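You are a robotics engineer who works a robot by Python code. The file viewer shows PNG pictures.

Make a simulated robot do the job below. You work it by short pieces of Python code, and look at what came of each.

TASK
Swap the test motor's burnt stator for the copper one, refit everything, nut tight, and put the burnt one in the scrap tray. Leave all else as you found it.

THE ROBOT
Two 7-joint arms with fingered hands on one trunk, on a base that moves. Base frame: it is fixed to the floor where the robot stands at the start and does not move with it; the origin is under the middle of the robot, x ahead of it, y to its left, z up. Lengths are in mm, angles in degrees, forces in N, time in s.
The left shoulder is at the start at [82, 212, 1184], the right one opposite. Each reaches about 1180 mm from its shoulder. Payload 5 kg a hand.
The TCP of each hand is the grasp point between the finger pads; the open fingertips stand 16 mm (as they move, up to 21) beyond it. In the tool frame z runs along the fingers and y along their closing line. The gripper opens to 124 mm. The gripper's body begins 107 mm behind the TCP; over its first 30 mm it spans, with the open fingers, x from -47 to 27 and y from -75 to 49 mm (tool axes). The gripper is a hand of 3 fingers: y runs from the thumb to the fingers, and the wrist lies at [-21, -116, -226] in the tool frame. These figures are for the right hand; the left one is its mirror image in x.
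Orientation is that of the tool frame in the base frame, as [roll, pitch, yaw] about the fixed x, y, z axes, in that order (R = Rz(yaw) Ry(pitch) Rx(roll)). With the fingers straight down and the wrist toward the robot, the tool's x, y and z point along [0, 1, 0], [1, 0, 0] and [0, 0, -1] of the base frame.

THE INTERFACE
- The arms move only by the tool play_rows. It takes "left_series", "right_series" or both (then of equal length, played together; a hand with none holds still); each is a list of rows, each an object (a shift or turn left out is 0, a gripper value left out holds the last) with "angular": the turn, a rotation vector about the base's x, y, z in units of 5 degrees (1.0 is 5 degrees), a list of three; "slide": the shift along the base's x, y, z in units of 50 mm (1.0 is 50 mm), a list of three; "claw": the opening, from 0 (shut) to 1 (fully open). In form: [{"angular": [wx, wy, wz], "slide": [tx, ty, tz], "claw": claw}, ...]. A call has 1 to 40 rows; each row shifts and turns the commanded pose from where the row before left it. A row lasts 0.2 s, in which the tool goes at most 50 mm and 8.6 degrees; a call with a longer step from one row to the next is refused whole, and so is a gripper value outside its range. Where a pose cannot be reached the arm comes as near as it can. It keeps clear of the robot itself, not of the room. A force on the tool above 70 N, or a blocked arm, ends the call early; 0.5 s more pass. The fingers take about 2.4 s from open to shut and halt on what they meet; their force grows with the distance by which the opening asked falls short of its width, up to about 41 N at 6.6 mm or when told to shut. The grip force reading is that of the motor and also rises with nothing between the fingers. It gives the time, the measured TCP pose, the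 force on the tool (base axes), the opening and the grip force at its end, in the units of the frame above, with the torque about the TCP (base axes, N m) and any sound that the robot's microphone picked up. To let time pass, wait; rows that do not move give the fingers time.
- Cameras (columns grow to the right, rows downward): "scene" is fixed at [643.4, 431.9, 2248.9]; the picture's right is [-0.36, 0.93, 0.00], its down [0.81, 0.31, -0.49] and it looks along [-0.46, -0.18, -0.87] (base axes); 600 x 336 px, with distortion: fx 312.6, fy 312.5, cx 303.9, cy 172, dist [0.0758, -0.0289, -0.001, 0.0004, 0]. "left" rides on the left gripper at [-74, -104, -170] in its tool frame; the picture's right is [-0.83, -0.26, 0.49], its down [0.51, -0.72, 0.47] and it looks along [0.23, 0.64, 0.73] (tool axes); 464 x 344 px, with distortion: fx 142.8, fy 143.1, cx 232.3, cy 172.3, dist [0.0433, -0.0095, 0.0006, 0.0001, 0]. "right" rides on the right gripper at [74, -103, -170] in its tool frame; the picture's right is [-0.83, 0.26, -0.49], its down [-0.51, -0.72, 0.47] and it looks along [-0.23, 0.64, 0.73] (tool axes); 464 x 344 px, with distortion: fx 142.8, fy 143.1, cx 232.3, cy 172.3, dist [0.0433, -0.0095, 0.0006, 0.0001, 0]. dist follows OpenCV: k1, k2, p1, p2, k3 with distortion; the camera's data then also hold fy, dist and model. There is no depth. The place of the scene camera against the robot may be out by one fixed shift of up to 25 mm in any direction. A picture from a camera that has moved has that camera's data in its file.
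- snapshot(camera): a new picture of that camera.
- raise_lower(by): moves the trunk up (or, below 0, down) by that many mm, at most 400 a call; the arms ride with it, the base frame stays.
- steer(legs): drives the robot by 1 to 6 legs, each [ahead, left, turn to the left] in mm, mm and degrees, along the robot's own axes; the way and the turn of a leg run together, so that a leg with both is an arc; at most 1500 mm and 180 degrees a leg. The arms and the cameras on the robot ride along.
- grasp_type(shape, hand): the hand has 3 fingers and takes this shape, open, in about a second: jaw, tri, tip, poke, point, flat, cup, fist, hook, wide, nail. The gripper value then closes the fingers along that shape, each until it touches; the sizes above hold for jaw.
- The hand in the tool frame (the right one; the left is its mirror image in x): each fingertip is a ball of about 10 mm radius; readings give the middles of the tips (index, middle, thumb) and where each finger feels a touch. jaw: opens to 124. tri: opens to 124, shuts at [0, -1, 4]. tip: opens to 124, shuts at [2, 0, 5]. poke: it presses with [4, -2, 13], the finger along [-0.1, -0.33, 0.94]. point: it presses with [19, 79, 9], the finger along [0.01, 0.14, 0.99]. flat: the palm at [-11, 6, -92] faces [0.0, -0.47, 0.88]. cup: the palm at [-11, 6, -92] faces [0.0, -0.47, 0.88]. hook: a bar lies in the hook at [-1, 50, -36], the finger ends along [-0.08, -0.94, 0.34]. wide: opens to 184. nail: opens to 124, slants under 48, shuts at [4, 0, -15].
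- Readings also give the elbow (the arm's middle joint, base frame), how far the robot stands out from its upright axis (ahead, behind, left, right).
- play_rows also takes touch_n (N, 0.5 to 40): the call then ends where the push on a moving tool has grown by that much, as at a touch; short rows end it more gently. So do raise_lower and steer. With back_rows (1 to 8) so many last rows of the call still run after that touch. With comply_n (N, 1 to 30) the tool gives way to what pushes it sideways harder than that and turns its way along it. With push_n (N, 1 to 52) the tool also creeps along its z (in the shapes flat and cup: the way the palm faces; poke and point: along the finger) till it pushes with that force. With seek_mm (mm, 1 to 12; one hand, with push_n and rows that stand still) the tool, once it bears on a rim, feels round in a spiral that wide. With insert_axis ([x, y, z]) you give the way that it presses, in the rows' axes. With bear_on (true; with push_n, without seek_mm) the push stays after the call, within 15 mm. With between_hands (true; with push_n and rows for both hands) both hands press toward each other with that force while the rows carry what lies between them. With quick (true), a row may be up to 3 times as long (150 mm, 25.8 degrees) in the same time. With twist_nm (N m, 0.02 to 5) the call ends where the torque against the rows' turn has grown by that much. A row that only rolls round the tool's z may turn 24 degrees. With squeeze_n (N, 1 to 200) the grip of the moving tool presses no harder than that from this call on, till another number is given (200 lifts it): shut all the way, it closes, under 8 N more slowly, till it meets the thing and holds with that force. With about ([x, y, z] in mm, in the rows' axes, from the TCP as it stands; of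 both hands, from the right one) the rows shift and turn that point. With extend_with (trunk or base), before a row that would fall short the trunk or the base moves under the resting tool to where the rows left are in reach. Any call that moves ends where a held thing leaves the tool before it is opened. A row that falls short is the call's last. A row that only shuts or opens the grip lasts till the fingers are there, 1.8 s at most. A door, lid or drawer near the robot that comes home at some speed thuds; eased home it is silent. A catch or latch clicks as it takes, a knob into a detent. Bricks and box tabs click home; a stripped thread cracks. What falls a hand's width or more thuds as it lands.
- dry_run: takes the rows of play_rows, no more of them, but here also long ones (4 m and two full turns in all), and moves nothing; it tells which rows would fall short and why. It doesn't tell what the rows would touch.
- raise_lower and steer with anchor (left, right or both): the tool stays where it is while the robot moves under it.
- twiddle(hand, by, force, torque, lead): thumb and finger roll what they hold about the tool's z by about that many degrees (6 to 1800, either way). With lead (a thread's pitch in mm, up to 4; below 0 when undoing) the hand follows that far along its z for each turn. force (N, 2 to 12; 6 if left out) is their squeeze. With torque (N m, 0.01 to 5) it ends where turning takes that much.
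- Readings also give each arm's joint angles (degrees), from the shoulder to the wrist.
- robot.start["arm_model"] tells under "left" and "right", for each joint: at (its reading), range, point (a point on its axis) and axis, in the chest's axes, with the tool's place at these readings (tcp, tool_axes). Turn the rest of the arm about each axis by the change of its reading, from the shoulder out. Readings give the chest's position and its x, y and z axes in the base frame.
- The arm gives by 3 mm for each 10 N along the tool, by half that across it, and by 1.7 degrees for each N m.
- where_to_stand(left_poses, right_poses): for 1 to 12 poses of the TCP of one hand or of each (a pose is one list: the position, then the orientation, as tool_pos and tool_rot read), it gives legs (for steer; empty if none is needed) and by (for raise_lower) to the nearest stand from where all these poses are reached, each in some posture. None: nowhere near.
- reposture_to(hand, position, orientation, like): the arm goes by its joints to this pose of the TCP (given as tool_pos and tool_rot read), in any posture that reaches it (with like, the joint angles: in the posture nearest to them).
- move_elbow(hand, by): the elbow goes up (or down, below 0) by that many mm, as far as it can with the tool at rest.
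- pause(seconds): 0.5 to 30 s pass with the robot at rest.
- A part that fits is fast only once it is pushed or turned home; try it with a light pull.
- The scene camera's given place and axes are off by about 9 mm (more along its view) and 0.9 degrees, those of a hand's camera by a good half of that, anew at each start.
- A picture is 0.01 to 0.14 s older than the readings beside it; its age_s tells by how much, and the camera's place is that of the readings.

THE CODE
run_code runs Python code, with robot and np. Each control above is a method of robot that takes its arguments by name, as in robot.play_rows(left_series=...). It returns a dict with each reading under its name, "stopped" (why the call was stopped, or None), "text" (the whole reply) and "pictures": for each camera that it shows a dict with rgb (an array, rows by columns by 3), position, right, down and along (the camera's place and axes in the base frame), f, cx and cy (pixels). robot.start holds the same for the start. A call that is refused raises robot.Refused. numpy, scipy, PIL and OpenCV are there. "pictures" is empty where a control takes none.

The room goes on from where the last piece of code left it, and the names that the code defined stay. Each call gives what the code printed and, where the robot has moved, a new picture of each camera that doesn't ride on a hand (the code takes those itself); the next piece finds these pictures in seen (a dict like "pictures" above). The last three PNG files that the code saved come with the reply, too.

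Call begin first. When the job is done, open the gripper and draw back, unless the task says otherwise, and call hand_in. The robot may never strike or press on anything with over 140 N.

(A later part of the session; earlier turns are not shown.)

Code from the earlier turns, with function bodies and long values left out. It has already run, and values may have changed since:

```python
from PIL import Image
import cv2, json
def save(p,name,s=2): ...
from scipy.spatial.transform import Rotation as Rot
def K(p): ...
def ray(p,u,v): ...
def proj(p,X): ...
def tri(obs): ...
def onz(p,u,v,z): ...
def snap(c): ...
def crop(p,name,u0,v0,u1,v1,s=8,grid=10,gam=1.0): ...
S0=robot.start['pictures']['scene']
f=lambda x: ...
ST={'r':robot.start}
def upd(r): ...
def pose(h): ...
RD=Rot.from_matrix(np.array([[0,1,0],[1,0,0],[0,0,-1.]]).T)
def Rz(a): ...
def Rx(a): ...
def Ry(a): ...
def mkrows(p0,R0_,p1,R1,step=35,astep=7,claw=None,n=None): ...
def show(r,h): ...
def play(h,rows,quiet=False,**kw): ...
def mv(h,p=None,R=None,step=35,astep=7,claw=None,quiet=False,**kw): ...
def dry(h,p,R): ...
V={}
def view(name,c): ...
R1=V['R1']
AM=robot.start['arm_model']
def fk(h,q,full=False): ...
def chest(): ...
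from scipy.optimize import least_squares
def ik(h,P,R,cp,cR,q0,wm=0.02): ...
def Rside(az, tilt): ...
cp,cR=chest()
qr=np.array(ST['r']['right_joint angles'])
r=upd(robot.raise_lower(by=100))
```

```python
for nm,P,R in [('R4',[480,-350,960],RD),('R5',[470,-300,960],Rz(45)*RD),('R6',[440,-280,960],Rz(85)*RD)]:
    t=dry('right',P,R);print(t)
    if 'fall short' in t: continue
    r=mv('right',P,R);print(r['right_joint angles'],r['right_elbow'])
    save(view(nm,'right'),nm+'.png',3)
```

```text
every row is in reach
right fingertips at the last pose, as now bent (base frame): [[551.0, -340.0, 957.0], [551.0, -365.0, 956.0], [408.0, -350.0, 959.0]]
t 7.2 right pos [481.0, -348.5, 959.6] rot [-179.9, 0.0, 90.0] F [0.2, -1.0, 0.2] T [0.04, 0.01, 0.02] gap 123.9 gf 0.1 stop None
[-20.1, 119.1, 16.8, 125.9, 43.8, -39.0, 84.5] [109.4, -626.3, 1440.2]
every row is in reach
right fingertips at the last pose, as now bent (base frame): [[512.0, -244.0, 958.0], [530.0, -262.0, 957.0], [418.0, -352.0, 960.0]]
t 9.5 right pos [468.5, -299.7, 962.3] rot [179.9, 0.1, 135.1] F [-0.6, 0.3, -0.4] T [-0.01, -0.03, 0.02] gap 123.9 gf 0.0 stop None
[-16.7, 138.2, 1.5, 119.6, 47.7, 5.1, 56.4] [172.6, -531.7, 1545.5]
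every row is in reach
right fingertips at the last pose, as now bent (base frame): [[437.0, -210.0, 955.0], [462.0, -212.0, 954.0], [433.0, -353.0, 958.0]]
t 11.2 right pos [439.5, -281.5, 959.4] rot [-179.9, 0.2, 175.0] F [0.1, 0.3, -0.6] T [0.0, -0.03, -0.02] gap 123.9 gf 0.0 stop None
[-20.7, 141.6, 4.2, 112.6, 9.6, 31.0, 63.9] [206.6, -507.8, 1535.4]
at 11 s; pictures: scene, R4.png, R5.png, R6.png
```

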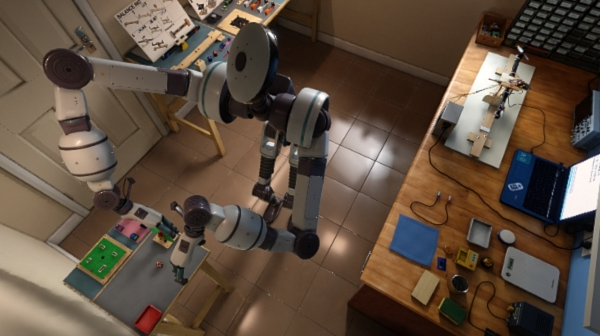

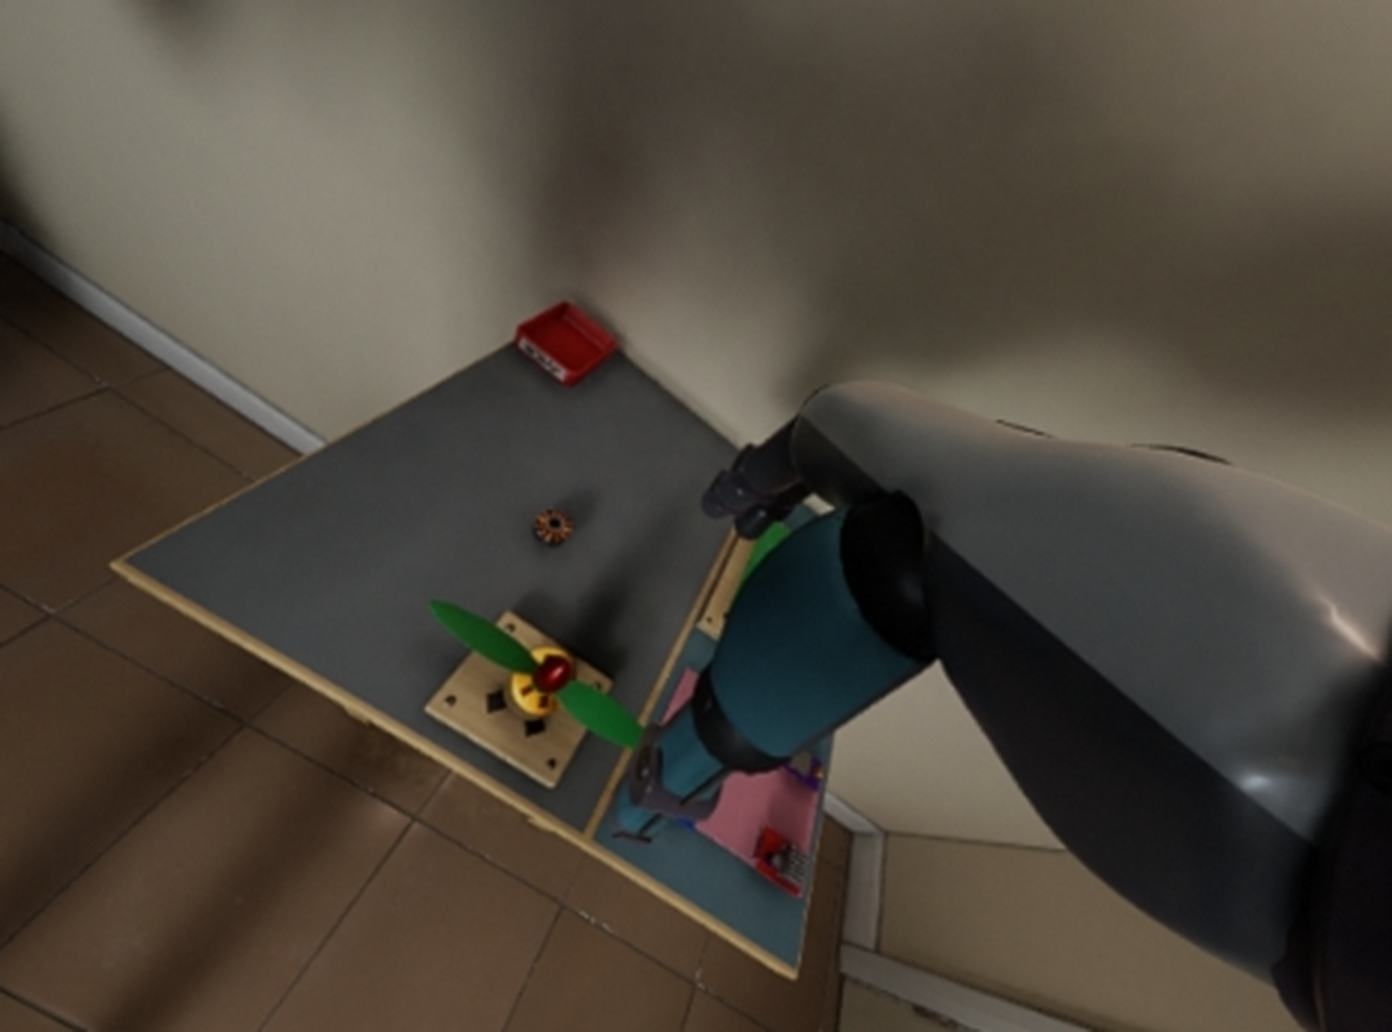

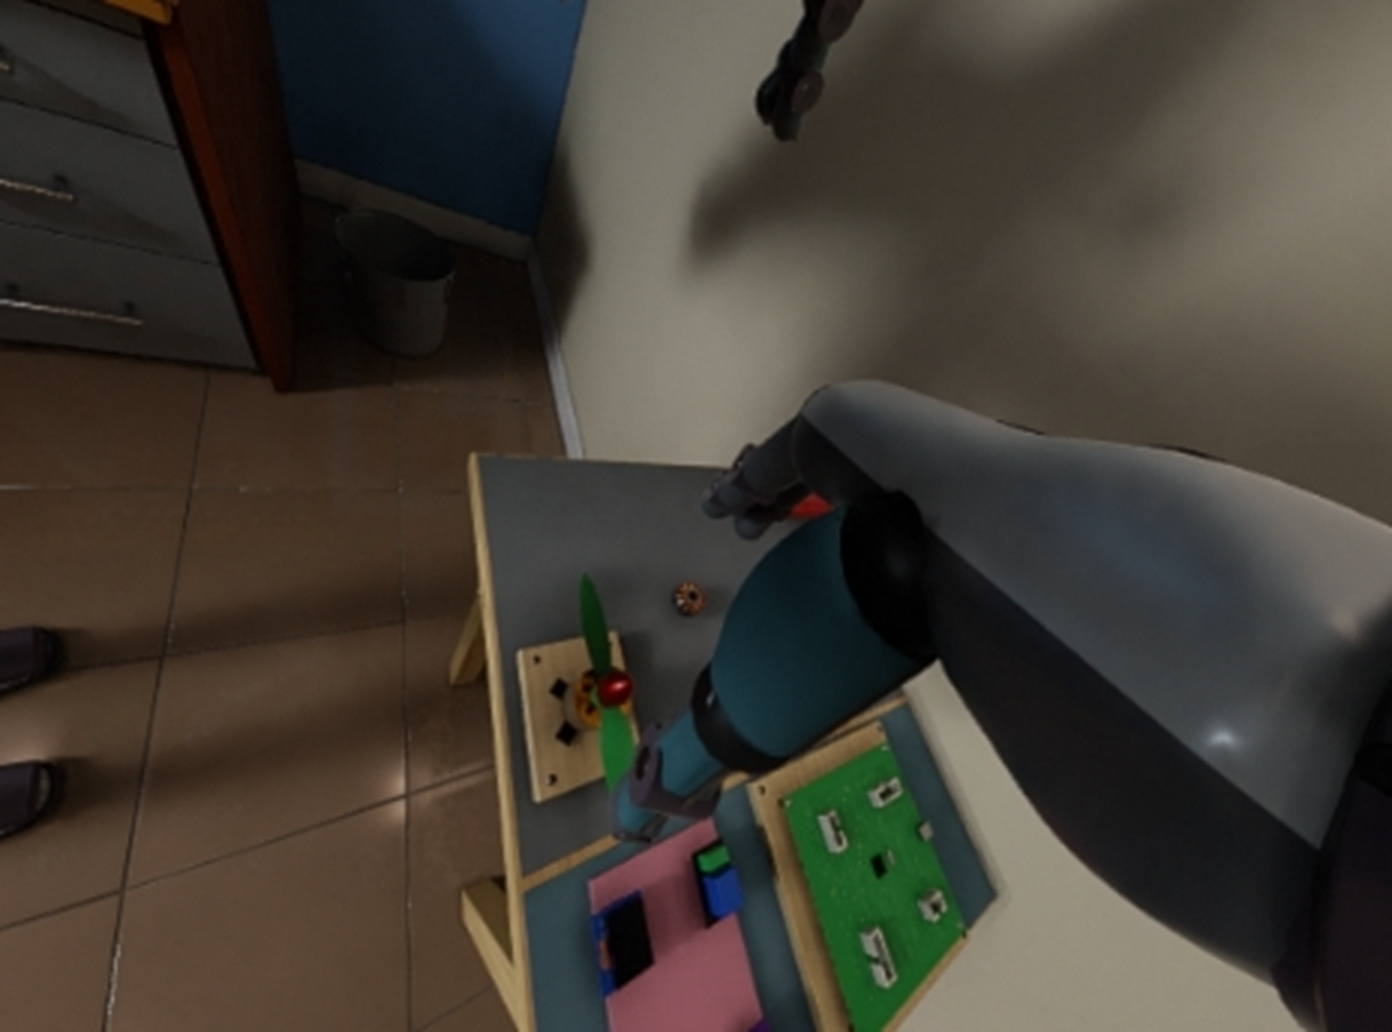

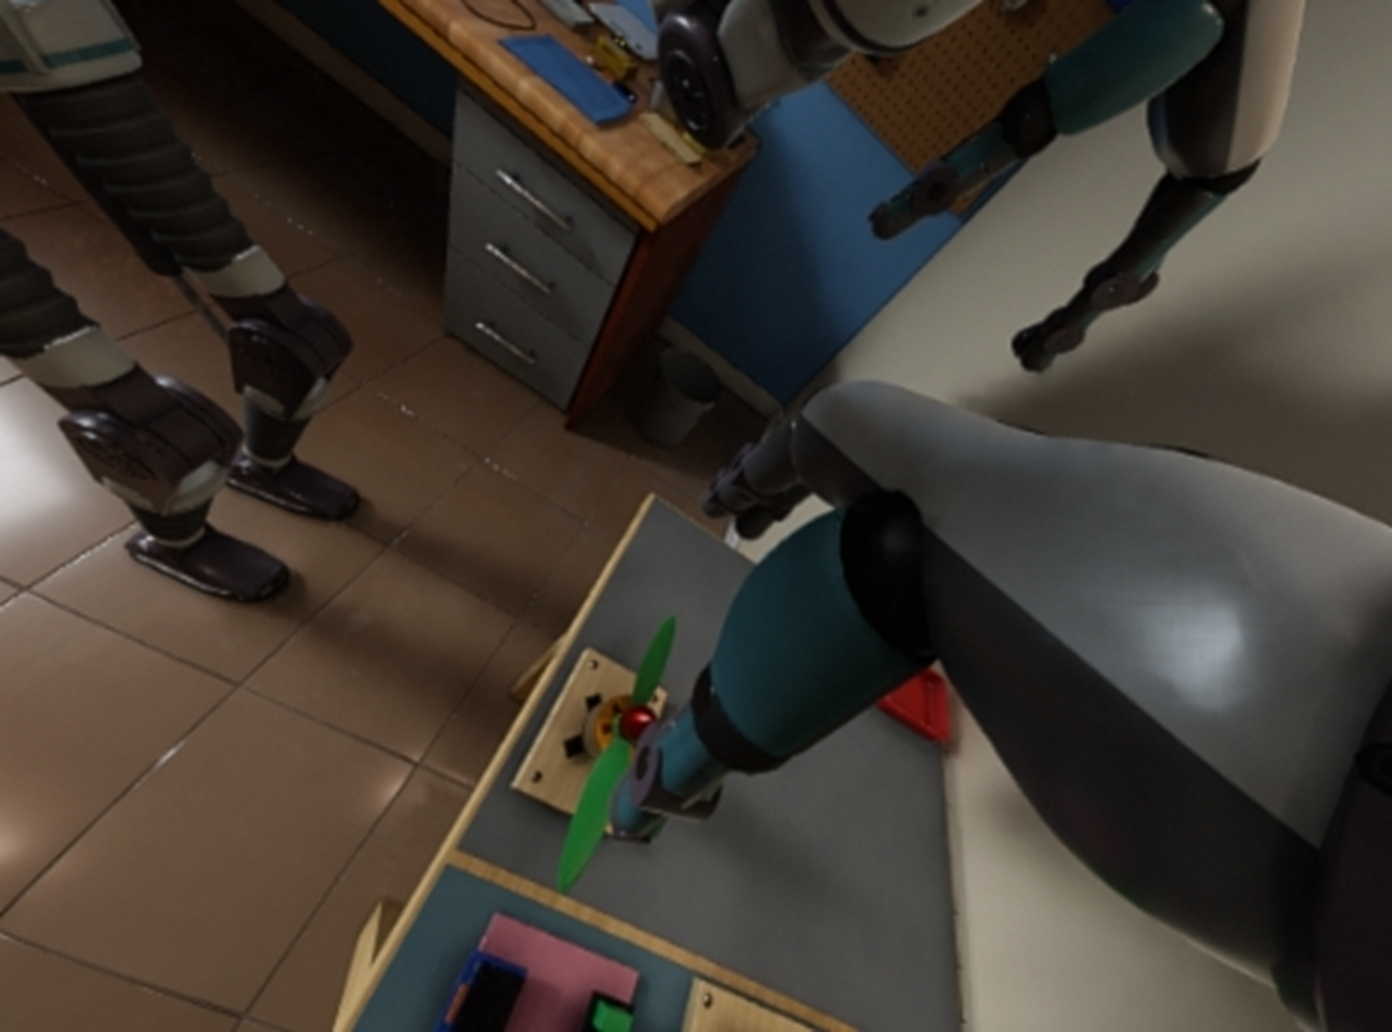

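```python
mv('right',[470,-400,1010],Rz(45)*RD)
cp,cR=chest()
for az,t in [(-90,20),(-75,20),(-60,20)]:
    q,e,m=ik('left',[445,-315,845],Rside(az,t),cp,cR,np.array([30,30,0,90,0,0,0.]));print('  L',az,q.round(),round(e,1),round(m))
    q,e,m=ik('left',[450,-30,1020],Rside(az,t),cp,cR,q);print('  L',az,q.round(),round(e,1),round(m))
Rl=Rside(-75,20)
print(dry('left',[450,-30,1020],Rl))
```

```text
t 12.8 right pos [470.6, -399.8, 1009.6] rot [179.9, -0.1, 135.1] F [-0.1, 0.3, -0.3] T [-0.01, -0.02, -0.01] gap 123.9 gf 0.2 stop None
  L -90 [ 40.  10. -55. 101.   8. -29.  90.] 0.0 33
  L -90 [ 37.  37. -30. 129.  47. -41.  75.] 0.0 15
  L -75 [ 32.   4. -52. 103. -21. -36. 109.] 0.0 27
  L -75 [ 28.  26. -25. 135.  21. -50.  87.] 0.0 9
  L -60 [ 23.  -5. -49. 102. -44. -42. 119.] 0.0 18
  L -60 [ 23.  17. -28. 138.  -3. -58.  96.] 0.0 6
every row is in reach
left fingertips at the last pose, as now bent (base frame): [[520.0, -17.0, 1028.0], [519.0, -10.0, 1004.0], [381.0, -50.0, 1020.0]]
at 13 s; pictures: scene
```

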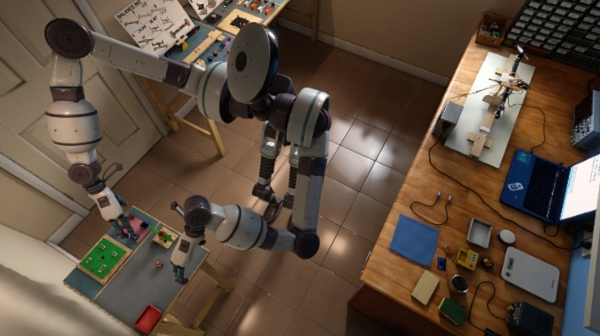

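```python
r=mv('left',[450,-30,1020],Rl);print(r['left_joint angles'],r['left_elbow'])
save(view('L4','left'),'a.png',3)
print(dry('left',[440,-130,900],Rl))
r=mv('left',[440,-130,900],Rl);print(r['left_joint angles'],r['left_elbow'])
save(view('L5','left'),'b.png',3)
```

```text
t 15.6 left pos [450.4, -27.7, 1020.9] rot [179.9, 70.1, 104.9] F [-0.4, 0.4, -0.1] T [-0.03, -0.01, 0.0] gap 123.7 gf 0.1 stop None
[23.3, 15.4, -17.6, 134.7, 26.0, -55.1, 72.3] [-39.5, 328.4, 825.8]
every row is in reach
left fingertips at the last pose, as now bent (base frame): [[510.0, -120.0, 907.0], [509.0, -112.0, 883.0], [370.0, -152.0, 899.0]]
t 17.0 left pos [439.4, -131.9, 900.7] rot [179.7, 70.2, 104.9] F [0.4, 0.0, 0.0] T [-0.01, -0.03, 0.01] gap 123.7 gf 0.0 stop None
[19.8, 12.2, -31.6, 122.1, 9.5, -38.7, 77.9] [-70.4, 296.5, 817.2]
at 17 s; pictures: scene, a.png, b.png
```

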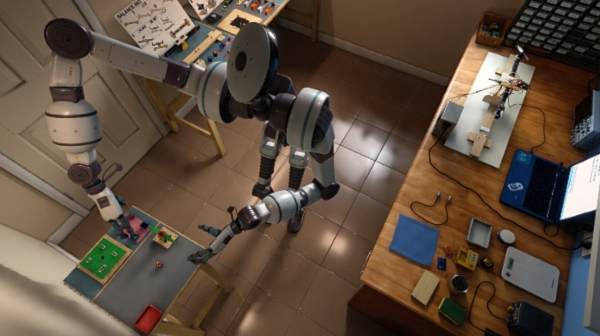

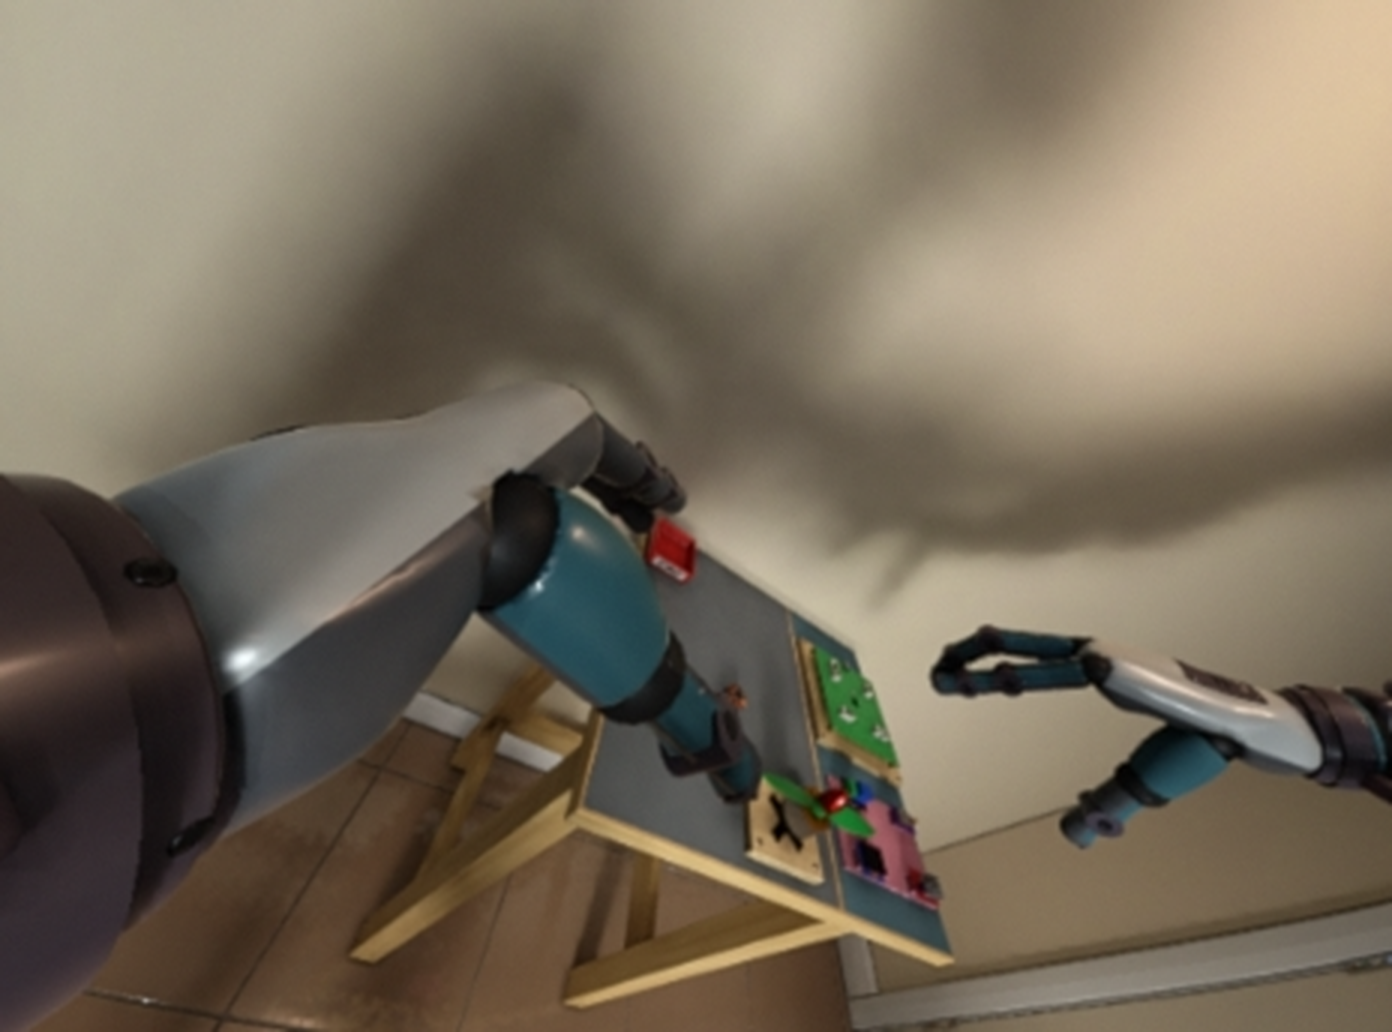

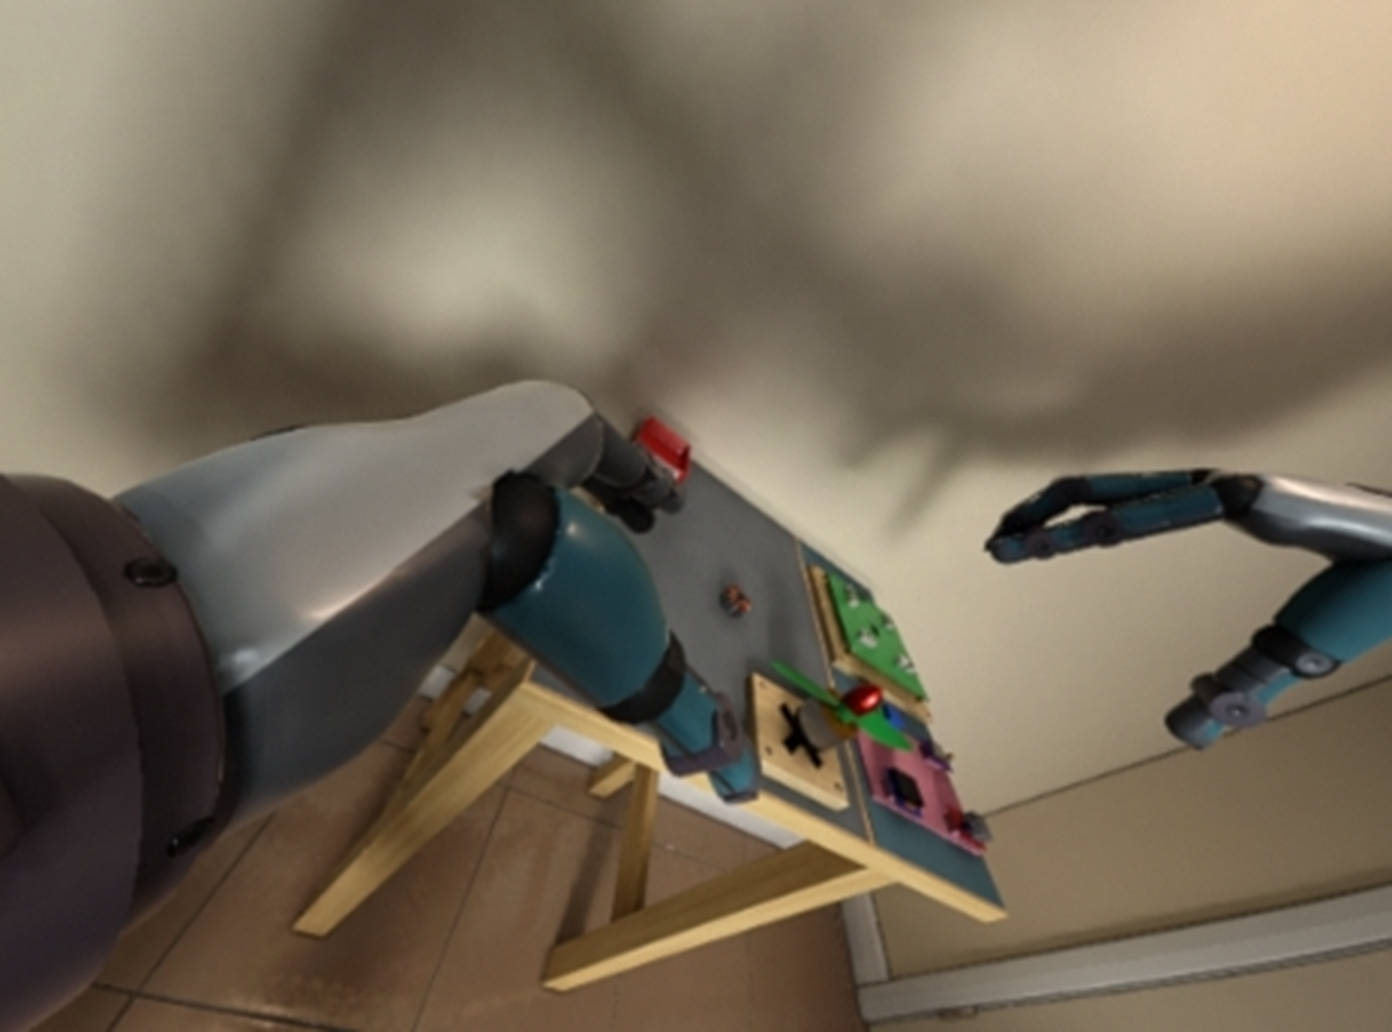

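```python
from PIL import ImageDraw
def virt(p,X,half=70,N=500,up=(0,0,1),gam=0.8):
    o=np.array(p['position']);a=np.array(X,float)-o;D=np.linalg.norm(a);a/=D
    r=np.cross(a,up);r/=np.linalg.norm(r);d=np.cross(a,r)
    s=(np.arange(N)-(N-1)/2)*2*half/N
    pts=np.array(X,float)+s[None,:,None]*r+s[:,None,None]*d
    c=pts.reshape(-1,3)-o
    x=(c@p['right'])/(c@p['along']);y=(c@p['down'])/(c@p['along']);k1,k2,p1,p2,k3=p['dist'];r2=x*x+y*y
    g=1+k1*r2+k2*r2*r2
    u=(x*g+2*p1*x*y+p2*(r2+2*x*x))*p['f']+p['cx'];v=(y*g+p1*(r2+2*y*y)+2*p2*x*y)*p['fy']+p['cy']
    im=cv2.remap(p['rgb'],u.reshape(N,N).astype(np.float32),v.reshape(N,N).astype(np.float32),cv2.INTER_CUBIC)
    im=(255*(im/255.)**gam).astype(np.uint8)
    def to(P):
        c=np.atleast_2d(P)-o;k=D/(c@a);return np.stack([(c@r)*k,(c@d)*k],1)*N/(2*half)+(N-1)/2
    def back(x,y):
        P=np.array(X,float)+(x-(N-1)/2)*2*half/N*r+(y-(N-1)/2)*2*half/N*d
        return proj(p,P)[0]
    return dict(im=im,to=to,back=back,p=p,D=D)
def circ(c,rad,n=60):
    t=np.linspace(0,2*np.pi,n);return np.array(c,float)+np.stack([np.cos(t)*rad,np.sin(t)*rad,0*t],1)
VV={}
def mosaic(names,X,fn,half=70,N=500,cols=3,curves=(),pts=(),gam=0.8):
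    rows=(len(names)+cols-1)//cols;W=Image.new('RGB',(N*min(cols,len(names)),N*rows))
    for i,n in enumerate(names):
        v=virt(V[n],X,half,N,gam=gam);v['off']=(N*(i%cols),N*(i//cols));VV[n]=v
        im=Image.fromarray(v['im']);d=ImageDraw.Draw(im);d.text((3,3),'%s D=%d'%(n,v['D']),fill='yellow')
        for c in curves: d.line([tuple(x) for x in v['to'](np.array(c,float))],fill='cyan')
        for P in pts:
            x,y=v['to'](np.array(P,float))[0];d.line([x-4,y,x+4,y],fill='magenta');d.line([x,y-4,x,y+4],fill='magenta')
        W.paste(im,v['off'])
    W.save(fn)
def pk(n,x,y):
    v=VV[n];u,w=v['back'](x-v['off'][0],y-v['off'][1]);return (V[n],u,w)
mosaic(['R0','R3','R4','R5','R6','L3','L4','L5','R2'],[445,-315,845],'a.png',half=90,N=500)
```

```text
at 17 s; pictures: a.png
```

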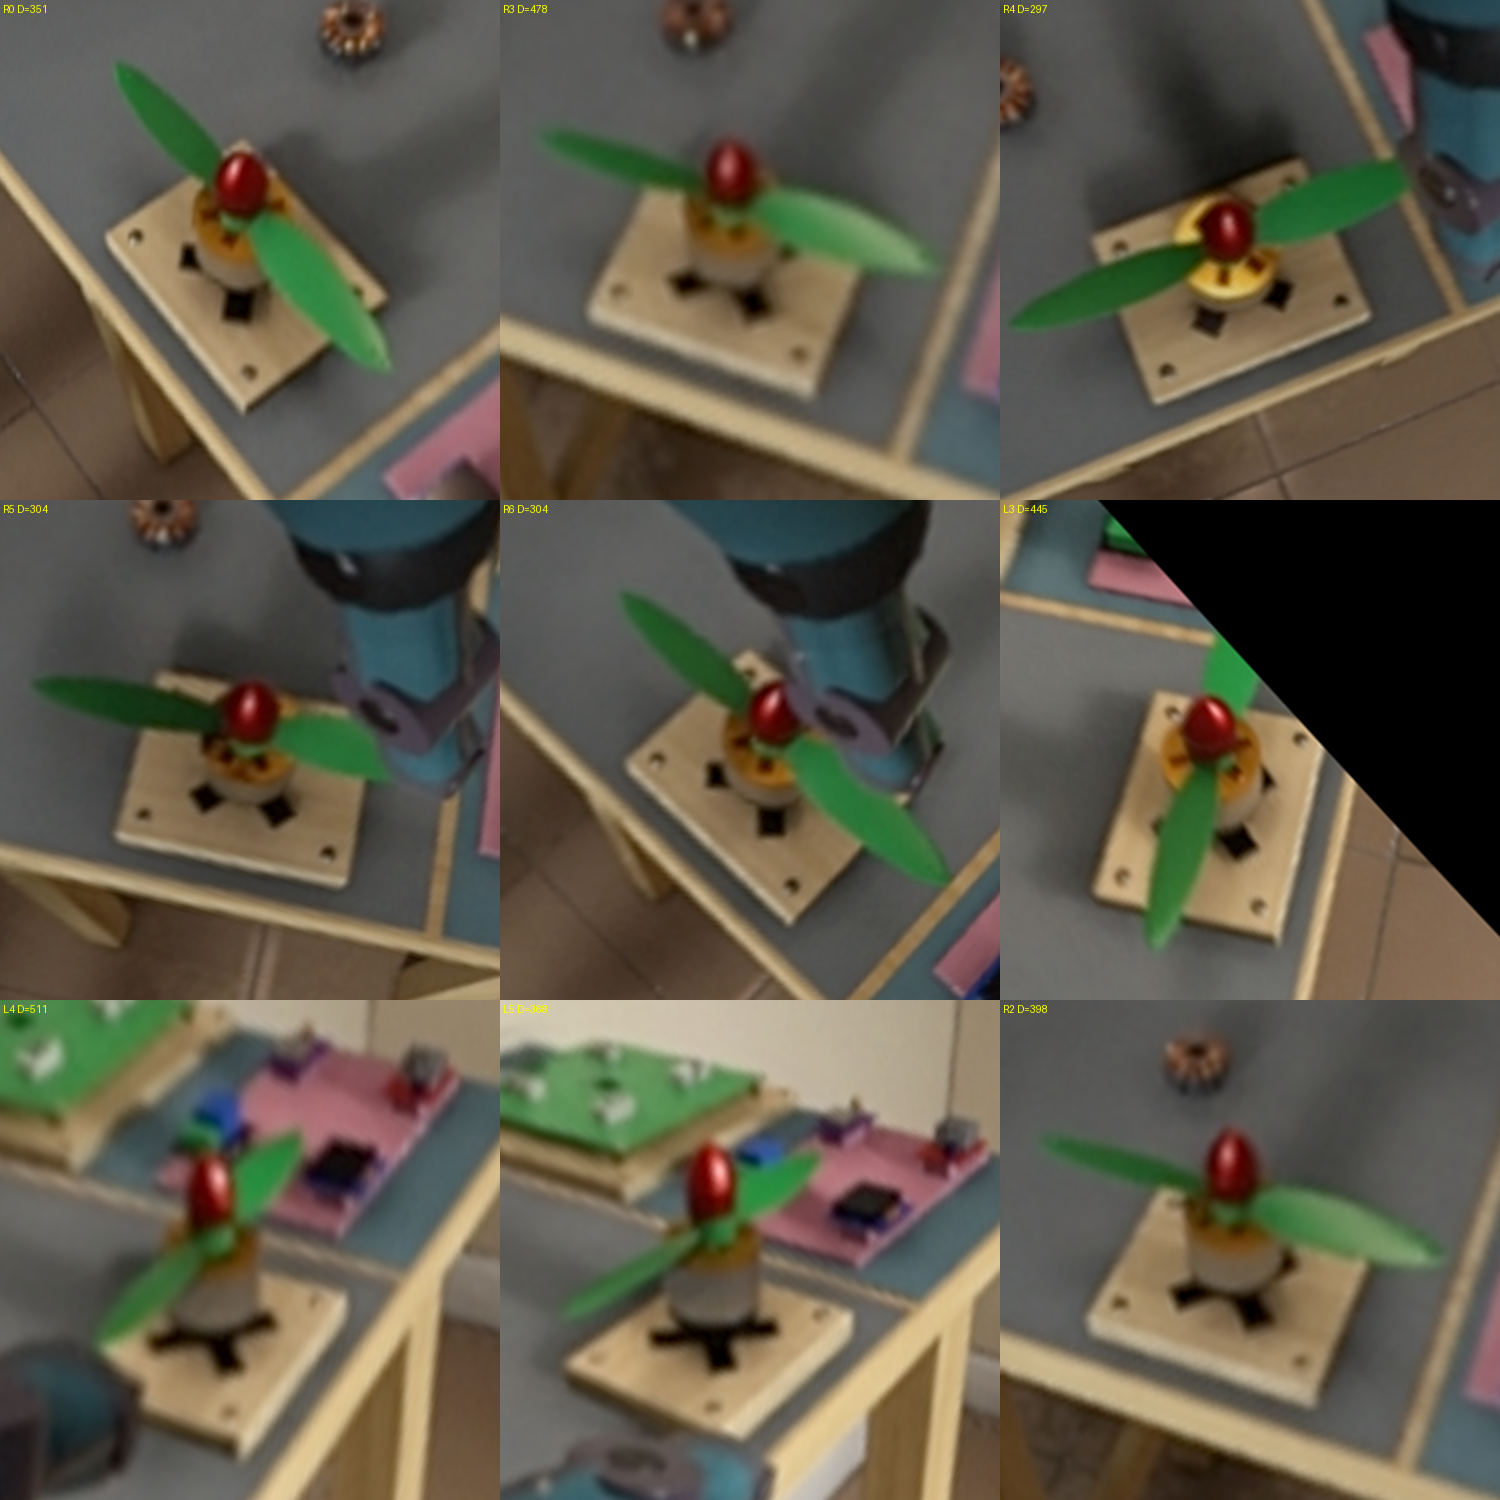

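```python
OBS=[]
def add(n,**kw):
    for k,(x,y) in kw.items():
        p,u,v=pk(n,x,y);OBS.append((n,k,u,v))
add('R0',A=(135,237),B=(249,372),a=(107,236),d=(386,297),c=(242,141),TL=(117,63),TR=(390,370),ST=(353,22))
add('R3',A=(618,291),B=(799,354),TL=(538,132),TR=(938,270))
add('R4',A=(1167,371),B=(1341,301),C=(1120,247),D=(1290,180),a=(1156,401),b=(1369,315),c=(1092,239),d=(1298,159),TL=(1010,325))
add('R5',A=(143,814),B=(328,852),a=(117,833),b=(346,881),c=(161,671),TL=(33,685))
add('R6',A=(657,759),B=(792,885),C=(751,675),a=(628,764),b=(791,919),c=(752,650),TL=(622,593),TR=(948,882))
add('L3',A=(1258,906),B=(1300,739),C=(1122,876),D=(1172,712),a=(1278,930),c=(1094,890),d=(1156,692),TL=(1156,948))
add('L4',A=(229,1412),B=(315,1301),TL=(100,1345),TR=(300,1130))
add('L5',A=(713,1407),B=(820,1314),C=(597,1358),TL=(563,1317),TR=(821,1154))
add('R2',A=(1119,1303),B=(1301,1361),TL=(1040,1139),TR=(1446,1260),ST=(1196,1050))
for n,d in dict(R4=dict(ST=(554,523),T1=(112,566),T2=(796,977)),R5=dict(ST=(692,596),T1=(472,454)),R6=dict(T1=(652,494)),R1=dict(T1=(7,444),T2=(675,856),ST=(462,446)),L0=dict(ST=(1309,667)),L4=dict(T2=(951,962)),L5=dict(T2=(1005,913))).items():
    for k,(x,y) in d.items(): OBS.append((n,k,f(x),f(y)))
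for p in V.values():
    if 'raw' not in p: p['raw']={k:np.array(p[k],float) for k in ['position','right','down','along']}
CAL={'left':np.zeros(6),'right':np.zeros(6)}
def applycal(p,c=None,e=None):
    if 'raw' not in p: p['raw']={k:np.array(p[k],float) for k in ['position','right','down','along']}
    if c is None:c=CAL[p['cam']]
    w=p['raw'];M=p['tR'].as_matrix();dR=Rot.from_rotvec(M@c[3:],degrees=True).as_matrix();q=dict(p)
    q['position']=w['position']+M@c[:3]
    if e is not None:
        dR=Rot.from_rotvec(e[3:],degrees=True).as_matrix()@dR;q['position']=q['position']+e[:3]
    for k in ['right','down','along']: q[k]=dR@w[k]
    return q
def BA(OBS,sp=0.5,sa=0.1,spx=0.4):
    keys=sorted({o[1] for o in OBS});vs=sorted({o[0] for o in OBS})
    keys=[k for k in keys if sum(o[1]==k for o in OBS)>1];O=[o for o in OBS if o[1] in keys]
    X0=np.array([tri([(V[n],u,v) for n,kk,u,v in O if kk==k])[0] for k in keys])
    idx={n:[o for o in O if o[0]==n] for n in vs}
    def res(x):
        c={'left':x[:6],'right':x[6:12]};X=x[12:12+3*len(keys)].reshape(-1,3);E=x[12+3*len(keys):].reshape(-1,6);r=[]
        for i,n in enumerate(vs):
            if not idx[n]: continue
            q=applycal(V[n],c[V[n]['cam']],E[i])
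            r.append(((proj(q,X[[keys.index(o[1]) for o in idx[n]]])-[o[2:] for o in idx[n]])/spx).ravel())
        pr=np.array([3,3,3,.35,.35,.35]);r+= [x[:6]/pr,x[6:12]/pr,(E/np.array([sp]*3+[sa]*3)).ravel()]
        return np.concatenate(r)
    s=least_squares(res,np.r_[CAL['left'],CAL['right'],X0.ravel(),np.zeros(6*len(vs))],loss='soft_l1',f_scale=2)
    x=s.x;sd=np.sqrt(np.diag(np.linalg.inv(s.jac.T@s.jac)))
    print('rms px',np.sqrt(np.mean(s.fun[:2*len(O)]**2))*spx,'n',len(O));print('left',x[:6].round(2),sd[:6].round(2));print('right',x[6:12].round(2),sd[6:12].round(2))
    X=x[12:12+3*len(keys)].reshape(-1,3)
    for i,k in enumerate(keys):print(k,X[i].round(1),sd[12+3*i:15+3*i].round(1))
    return x[:6],x[6:12],dict(zip(keys,X)),dict(zip(vs,x[12+3*len(keys):].reshape(-1,6)))
cl,cr,PT,E=BA(OBS)
for k in E:print(k,E[k].round(2))
```

```text
rms px 0.18781330186326653 n 69
left [-1.95 -1.99  0.16  0.01 -0.48 -0.13] [2.11 1.72 1.48 0.2  0.25 0.17]
right [-4.99  9.66  5.64  0.24 -0.2  -0.28] [1.15 1.36 1.97 0.22 0.18 0.17]
A [ 435.5 -273.5  812.4] [0.8 0.8 2.5]
B [ 425.9 -344.8  812.2] [0.8 0.7 2.4]
C [ 487.3 -281.   811.6] [1.  0.9 2.7]
D [ 478.2 -353.5  810.2] [1.2 1.7 3.9]
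ST [ 571.7 -266.7  816.4] [1.2 1.  2.6]
T1 [ 435.  -101.5  805. ] [1.4 3.5 5.5]
T2 [ 372.7 -558.9  796.5] [1.1 2.4 3.4]
TL [ 466.1 -238.2  861. ] [0.9 0.9 2.4]
TR [ 445.9 -387.8  859.9] [0.9 0.8 2.3]
a [ 427.6 -265.1  811.7] [0.8 0.8 2.7]
b [ 415.4 -351.8  812.1] [0.9 0.8 4. ]
c [ 496.1 -273.7  812.2] [1.1 0.9 3. ]
d [ 485.  -361.3  810.4] [1.1 1.  2.8]
L0 [-0.06 -0.04  0.02 -0.01  0.01 -0.01]
L3 [0.04 0.08 0.02 0.01 0.   0.  ]
L4 [-0.04  0.05 -0.1  -0.01  0.02  0.04]
L5 [ 0.03 -0.13  0.18 -0.03 -0.02 -0.02]
R0 [-0.02  0.46  0.19  0.14 -0.02  0.03]
R1 [ 0.15 -0.43  0.11 -0.12 -0.04 -0.02]
R2 [-0.22  0.12 -0.18  0.01  0.1   0.04]
R3 [-0.36 -0.02 -0.15 -0.02  0.15  0.03]
R4 [ 0.5  -0.18 -0.22  0.01 -0.1  -0.04]
R5 [ 0.02 -0.08 -0.01 -0.01 -0.01 -0.  ]
R6 [-0.    0.17  0.14  0.06 -0.02 -0.  ]
at 17 s; pictures: none, as the robot has not moved
```

```python
CAL['left'],CAL['right']=cl,cr
def recal():
    for n in V:
        if V[n]['cam']!='scene': V[n].update(applycal(V[n]))
recal()
def view(name,c):
    p=snap(c); p['cam']=c
    if c!='scene':
        p['tp'],p['tR']=pose(c); p.update(applycal(p))
    V[name]=p; return p
def Rpalm(az,p):
    a=np.radians(az);t=np.radians(p)
    z=np.array([np.cos(a)*np.cos(t),np.sin(a)*np.cos(t),-np.sin(t)]);x=np.array([-np.sin(a),np.cos(a),0]);y=np.cross(z,x)
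    return Rot.from_matrix(np.array([x,y,z]).T)
cp,cR=chest()
for P,az,p in [([520,-150,950],-10,45),([540,-185,880],-10,45),([560,-200,870],-20,40)]:
    q,e,m=ik('left',P,Rpalm(az,p),cp,cR,np.array(ST['r']['left_joint angles']));print(q.round(),round(e,1),round(m), P+Rpalm(az,p).apply([-74,-104,-170]))
r=mv('left',[450,-100,960],claw=0)
print(dry('left',[520,-150,950],Rpalm(-10,45)))
```

```text
[ 41.  10. -54. 117. -39. -64.  52.] 0.0 27 [ 316.346233   -189.23191544  996.66904756]
[ 43.   9. -58. 107. -45. -59.  62.] 0.0 32 [ 336.346233   -224.23191544  926.66904756]
[ 43.  11. -57. 103. -46. -44.  66.] 0.0 34 [ 349.49826818 -202.13279052  899.60527156]
t 18.0 left pos [450.0, -100.8, 959.1] rot [-179.9, 70.1, 105.2] F [-0.4, -0.3, 0.4] T [0.01, 0.0, -0.01] gap 95.2 gf 0.0 stop None
every row is in reach
left fingertips at the last pose, as now bent (base frame): [[557.0, -164.0, 981.0], [563.0, -142.0, 984.0], [485.0, -143.0, 908.0]]
at 19 s; pictures: scene
```

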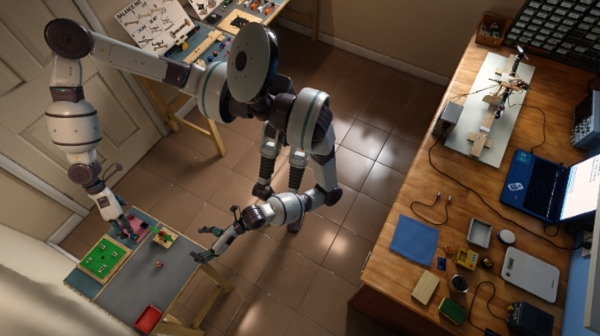

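```python
r=mv('left',[520,-150,950],Rpalm(-10,45),claw=0);print(r['left_joint angles'],r['left_elbow'])
view('L6','left')
r=mv('left',[545,-175,880],Rpalm(-12,42),claw=0,touch_n=6);print(r['left_joint angles'],r['left_elbow'])
save(view('L7','left'),'a.png',3)
view('R7','right')
M=np.array([456.5,-313,845])
mosaic(['L6','L7','R7'],M,'b.png',half=70,N=600)
```

```text
t 23.3 left pos [518.9, -147.9, 949.1] rot [134.9, -0.1, 80.2] F [0.1, -0.2, -0.2] T [0.01, 0.01, 0.01] gap 0.2 gf 40.6 stop None
[41.8, 10.6, -54.4, 117.4, -39.3, -63.7, 53.1] [96.5, 270.9, 848.9]
t 26.8 left pos [546.8, -177.1, 879.7] rot [132.4, 0.1, 78.2] F [0.5, 0.4, 0.2] T [-0.03, -0.02, -0.03] gap 0.2 gf 40.7 stop None
[40.7, 9.7, -55.6, 106.5, -47.2, -53.4, 62.9] [85.7, 263.8, 841.8]
at 27 s; pictures: scene, a.png, b.png
```

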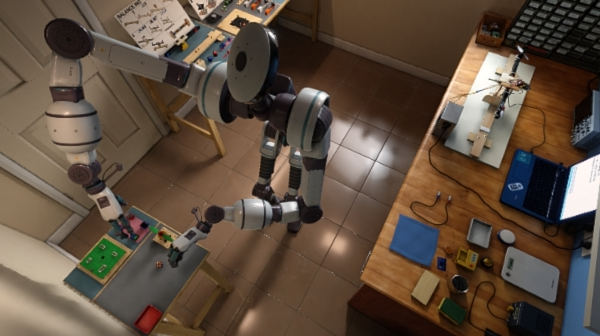

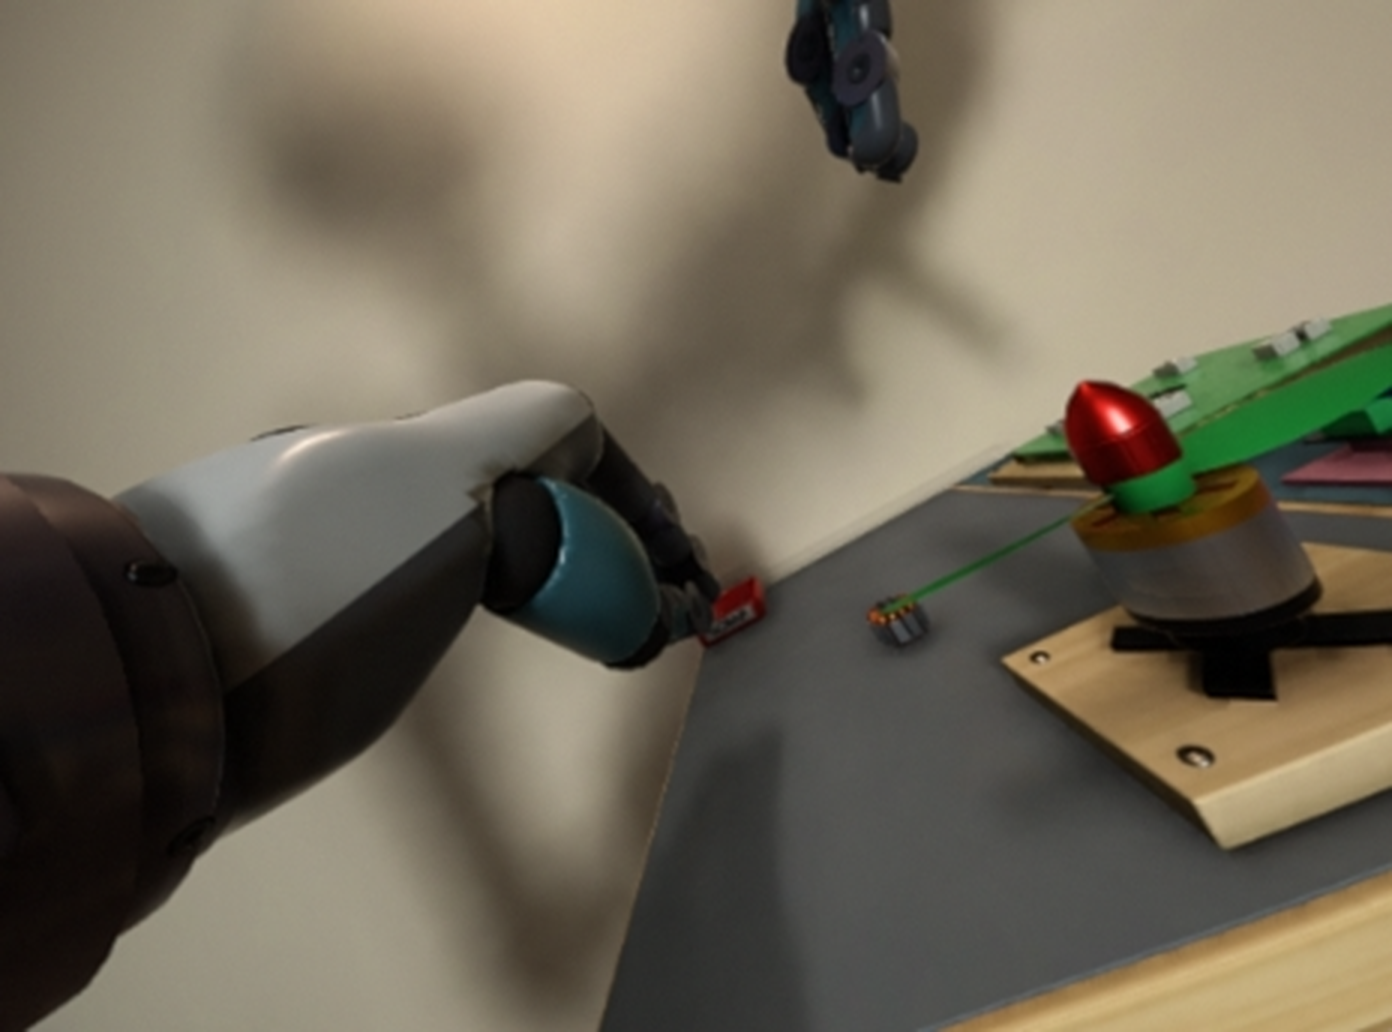

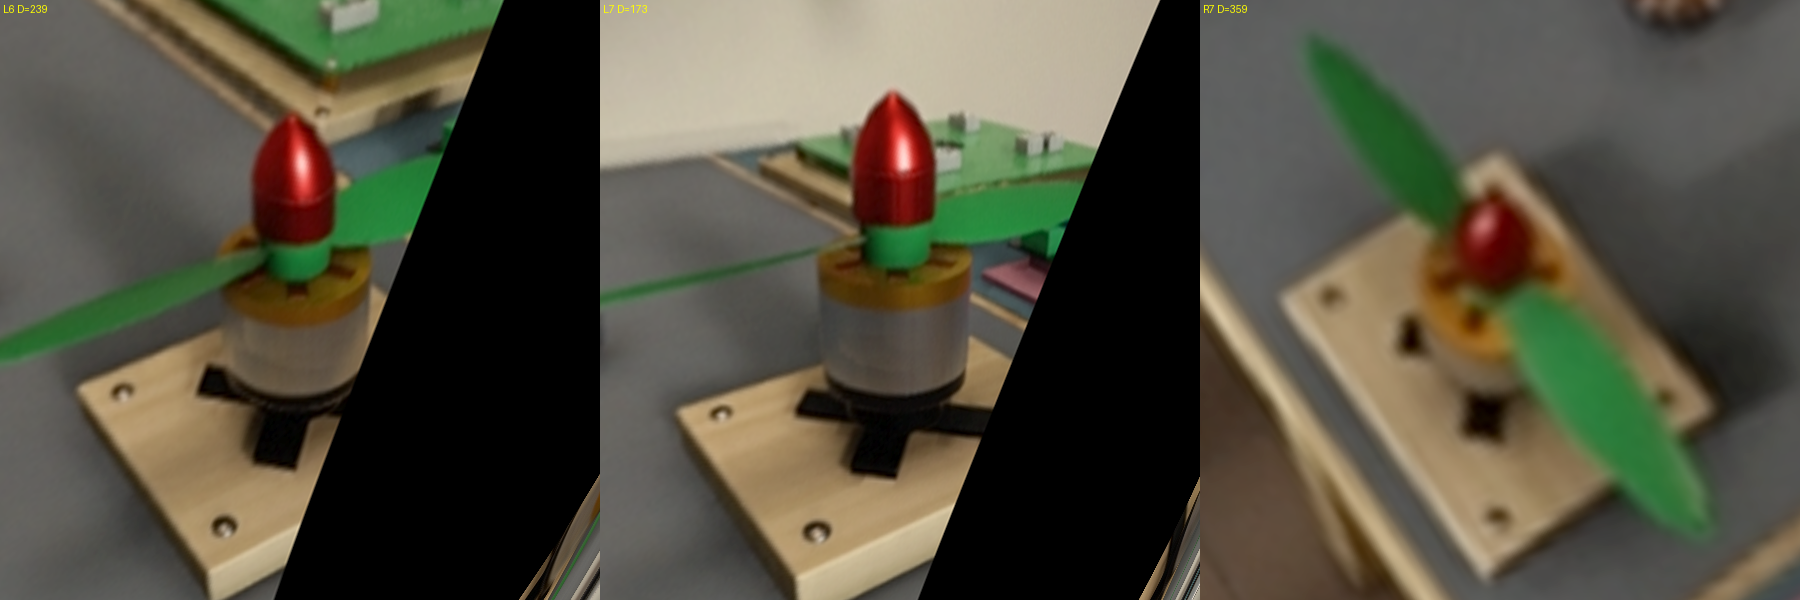

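```python
add('L6',A=(224,526),C=(122,391),a=(209,570),c=(78,386),N=(293,111))
add('L7',A=(817,531),C=(721,413),a=(796,577),c=(675,411),N=(893,90))
add('R7',A=(1330,296),B=(1497,517),D=(1665,397),a=(1280,297),d=(1718,410),c=(1499,150),TL=(1307,33),TR=(1712,533))
r=upd(robot.grasp_type(shape='tip',hand='right'));print(r['text'])
r=mv('right',[456,-313,1000],Rz(0)*RD,claw=0.3)
r=mv('right',[456,-313,940],Rz(0)*RD,claw=0.3,touch_n=5)
print(r['right_fingertips'],r['right_joint angles'])
save(view('R8','right'),'a.png',3);save(view('L8','left'),'b.png',3)
```

```text
time_s: 27.7
left_tool_pos: [546.6, -177.1, 880.2]
left_tool_rot: [132.4, 0.1, 78.2]
left_contact_force: [0.4, 0.4, -0.1]
left_torque: [0.05, -0.01, 0.01]
left_finger_gap: 0.2
left_grasp_force: 40.4
left_shape: jaw
left_fingertips: [[-8.5, 4.5, 4.4], [10.5, 2.1, 2.8], [-1.4, -4.9, 1.6]]
left_joint angles: [40.7, 9.7, -55.6, 106.6, -47.2, -53.4, 62.9]
left_elbow: [85.7, 263.8, 841.8]
right_tool_pos: [470.2, -399.8, 1010.3]
right_tool_rot: [179.9, -0.1, 135.1]
right_contact_force: [0.3, 0.1, 0.5]
right_torque: [0.01, 0.01, -0.02]
right_finger_gap: 116.0
right_grasp_force: 0.0
right_shape: tip
right_fingertips: [[-0.1, 71.2, 3.6], [-12.7, -3.5, -53.2], [-0.5, -71.6, 2.2]]
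right_joint angles: [-6.6, 136.3, -9.5, 113.7, 18.3, 17.8, 82.2]
right_elbow: [117.6, -546.9, 1565.5]
trunk travel left (down, up): [-478.0, 85.0]
robot x, y, heading: [-138.3, -0.7, 0.1]
stands out: [712.0, 260.0, 345.0, 638.0]
chest position: [-97.9, 0.8, 1296.2]
chest axes: [[0.9237, -0.0002, -0.3832], [0.0002, 1.0, 0.0], [0.3832, -0.0001, 0.9237]]
t 29.9 right pos [457.2, -313.0, 998.6] rot [-179.9, 0.1, 89.9] F [0.2, -0.1, -0.4] T [-0.01, -0.02, -0.02] gap 41.3 gf 0.0 stop None
t 32.6 right pos [457.0, -312.5, 940.7] rot [-179.9, 0.2, 90.1] F [0.2, 0.2, -1.0] T [0.02, -0.02, -0.02] gap 38.3 gf 0.0 stop None
[[2.5, 28.4, 4.9], [-13.5, -3.2, -56.9], [0.6, -29.9, 3.7]] [-21.1, 129.7, 11.2, 130.0, 31.2, -37.9, 105.6]
at 33 s; pictures: scene, a.png, b.png
```

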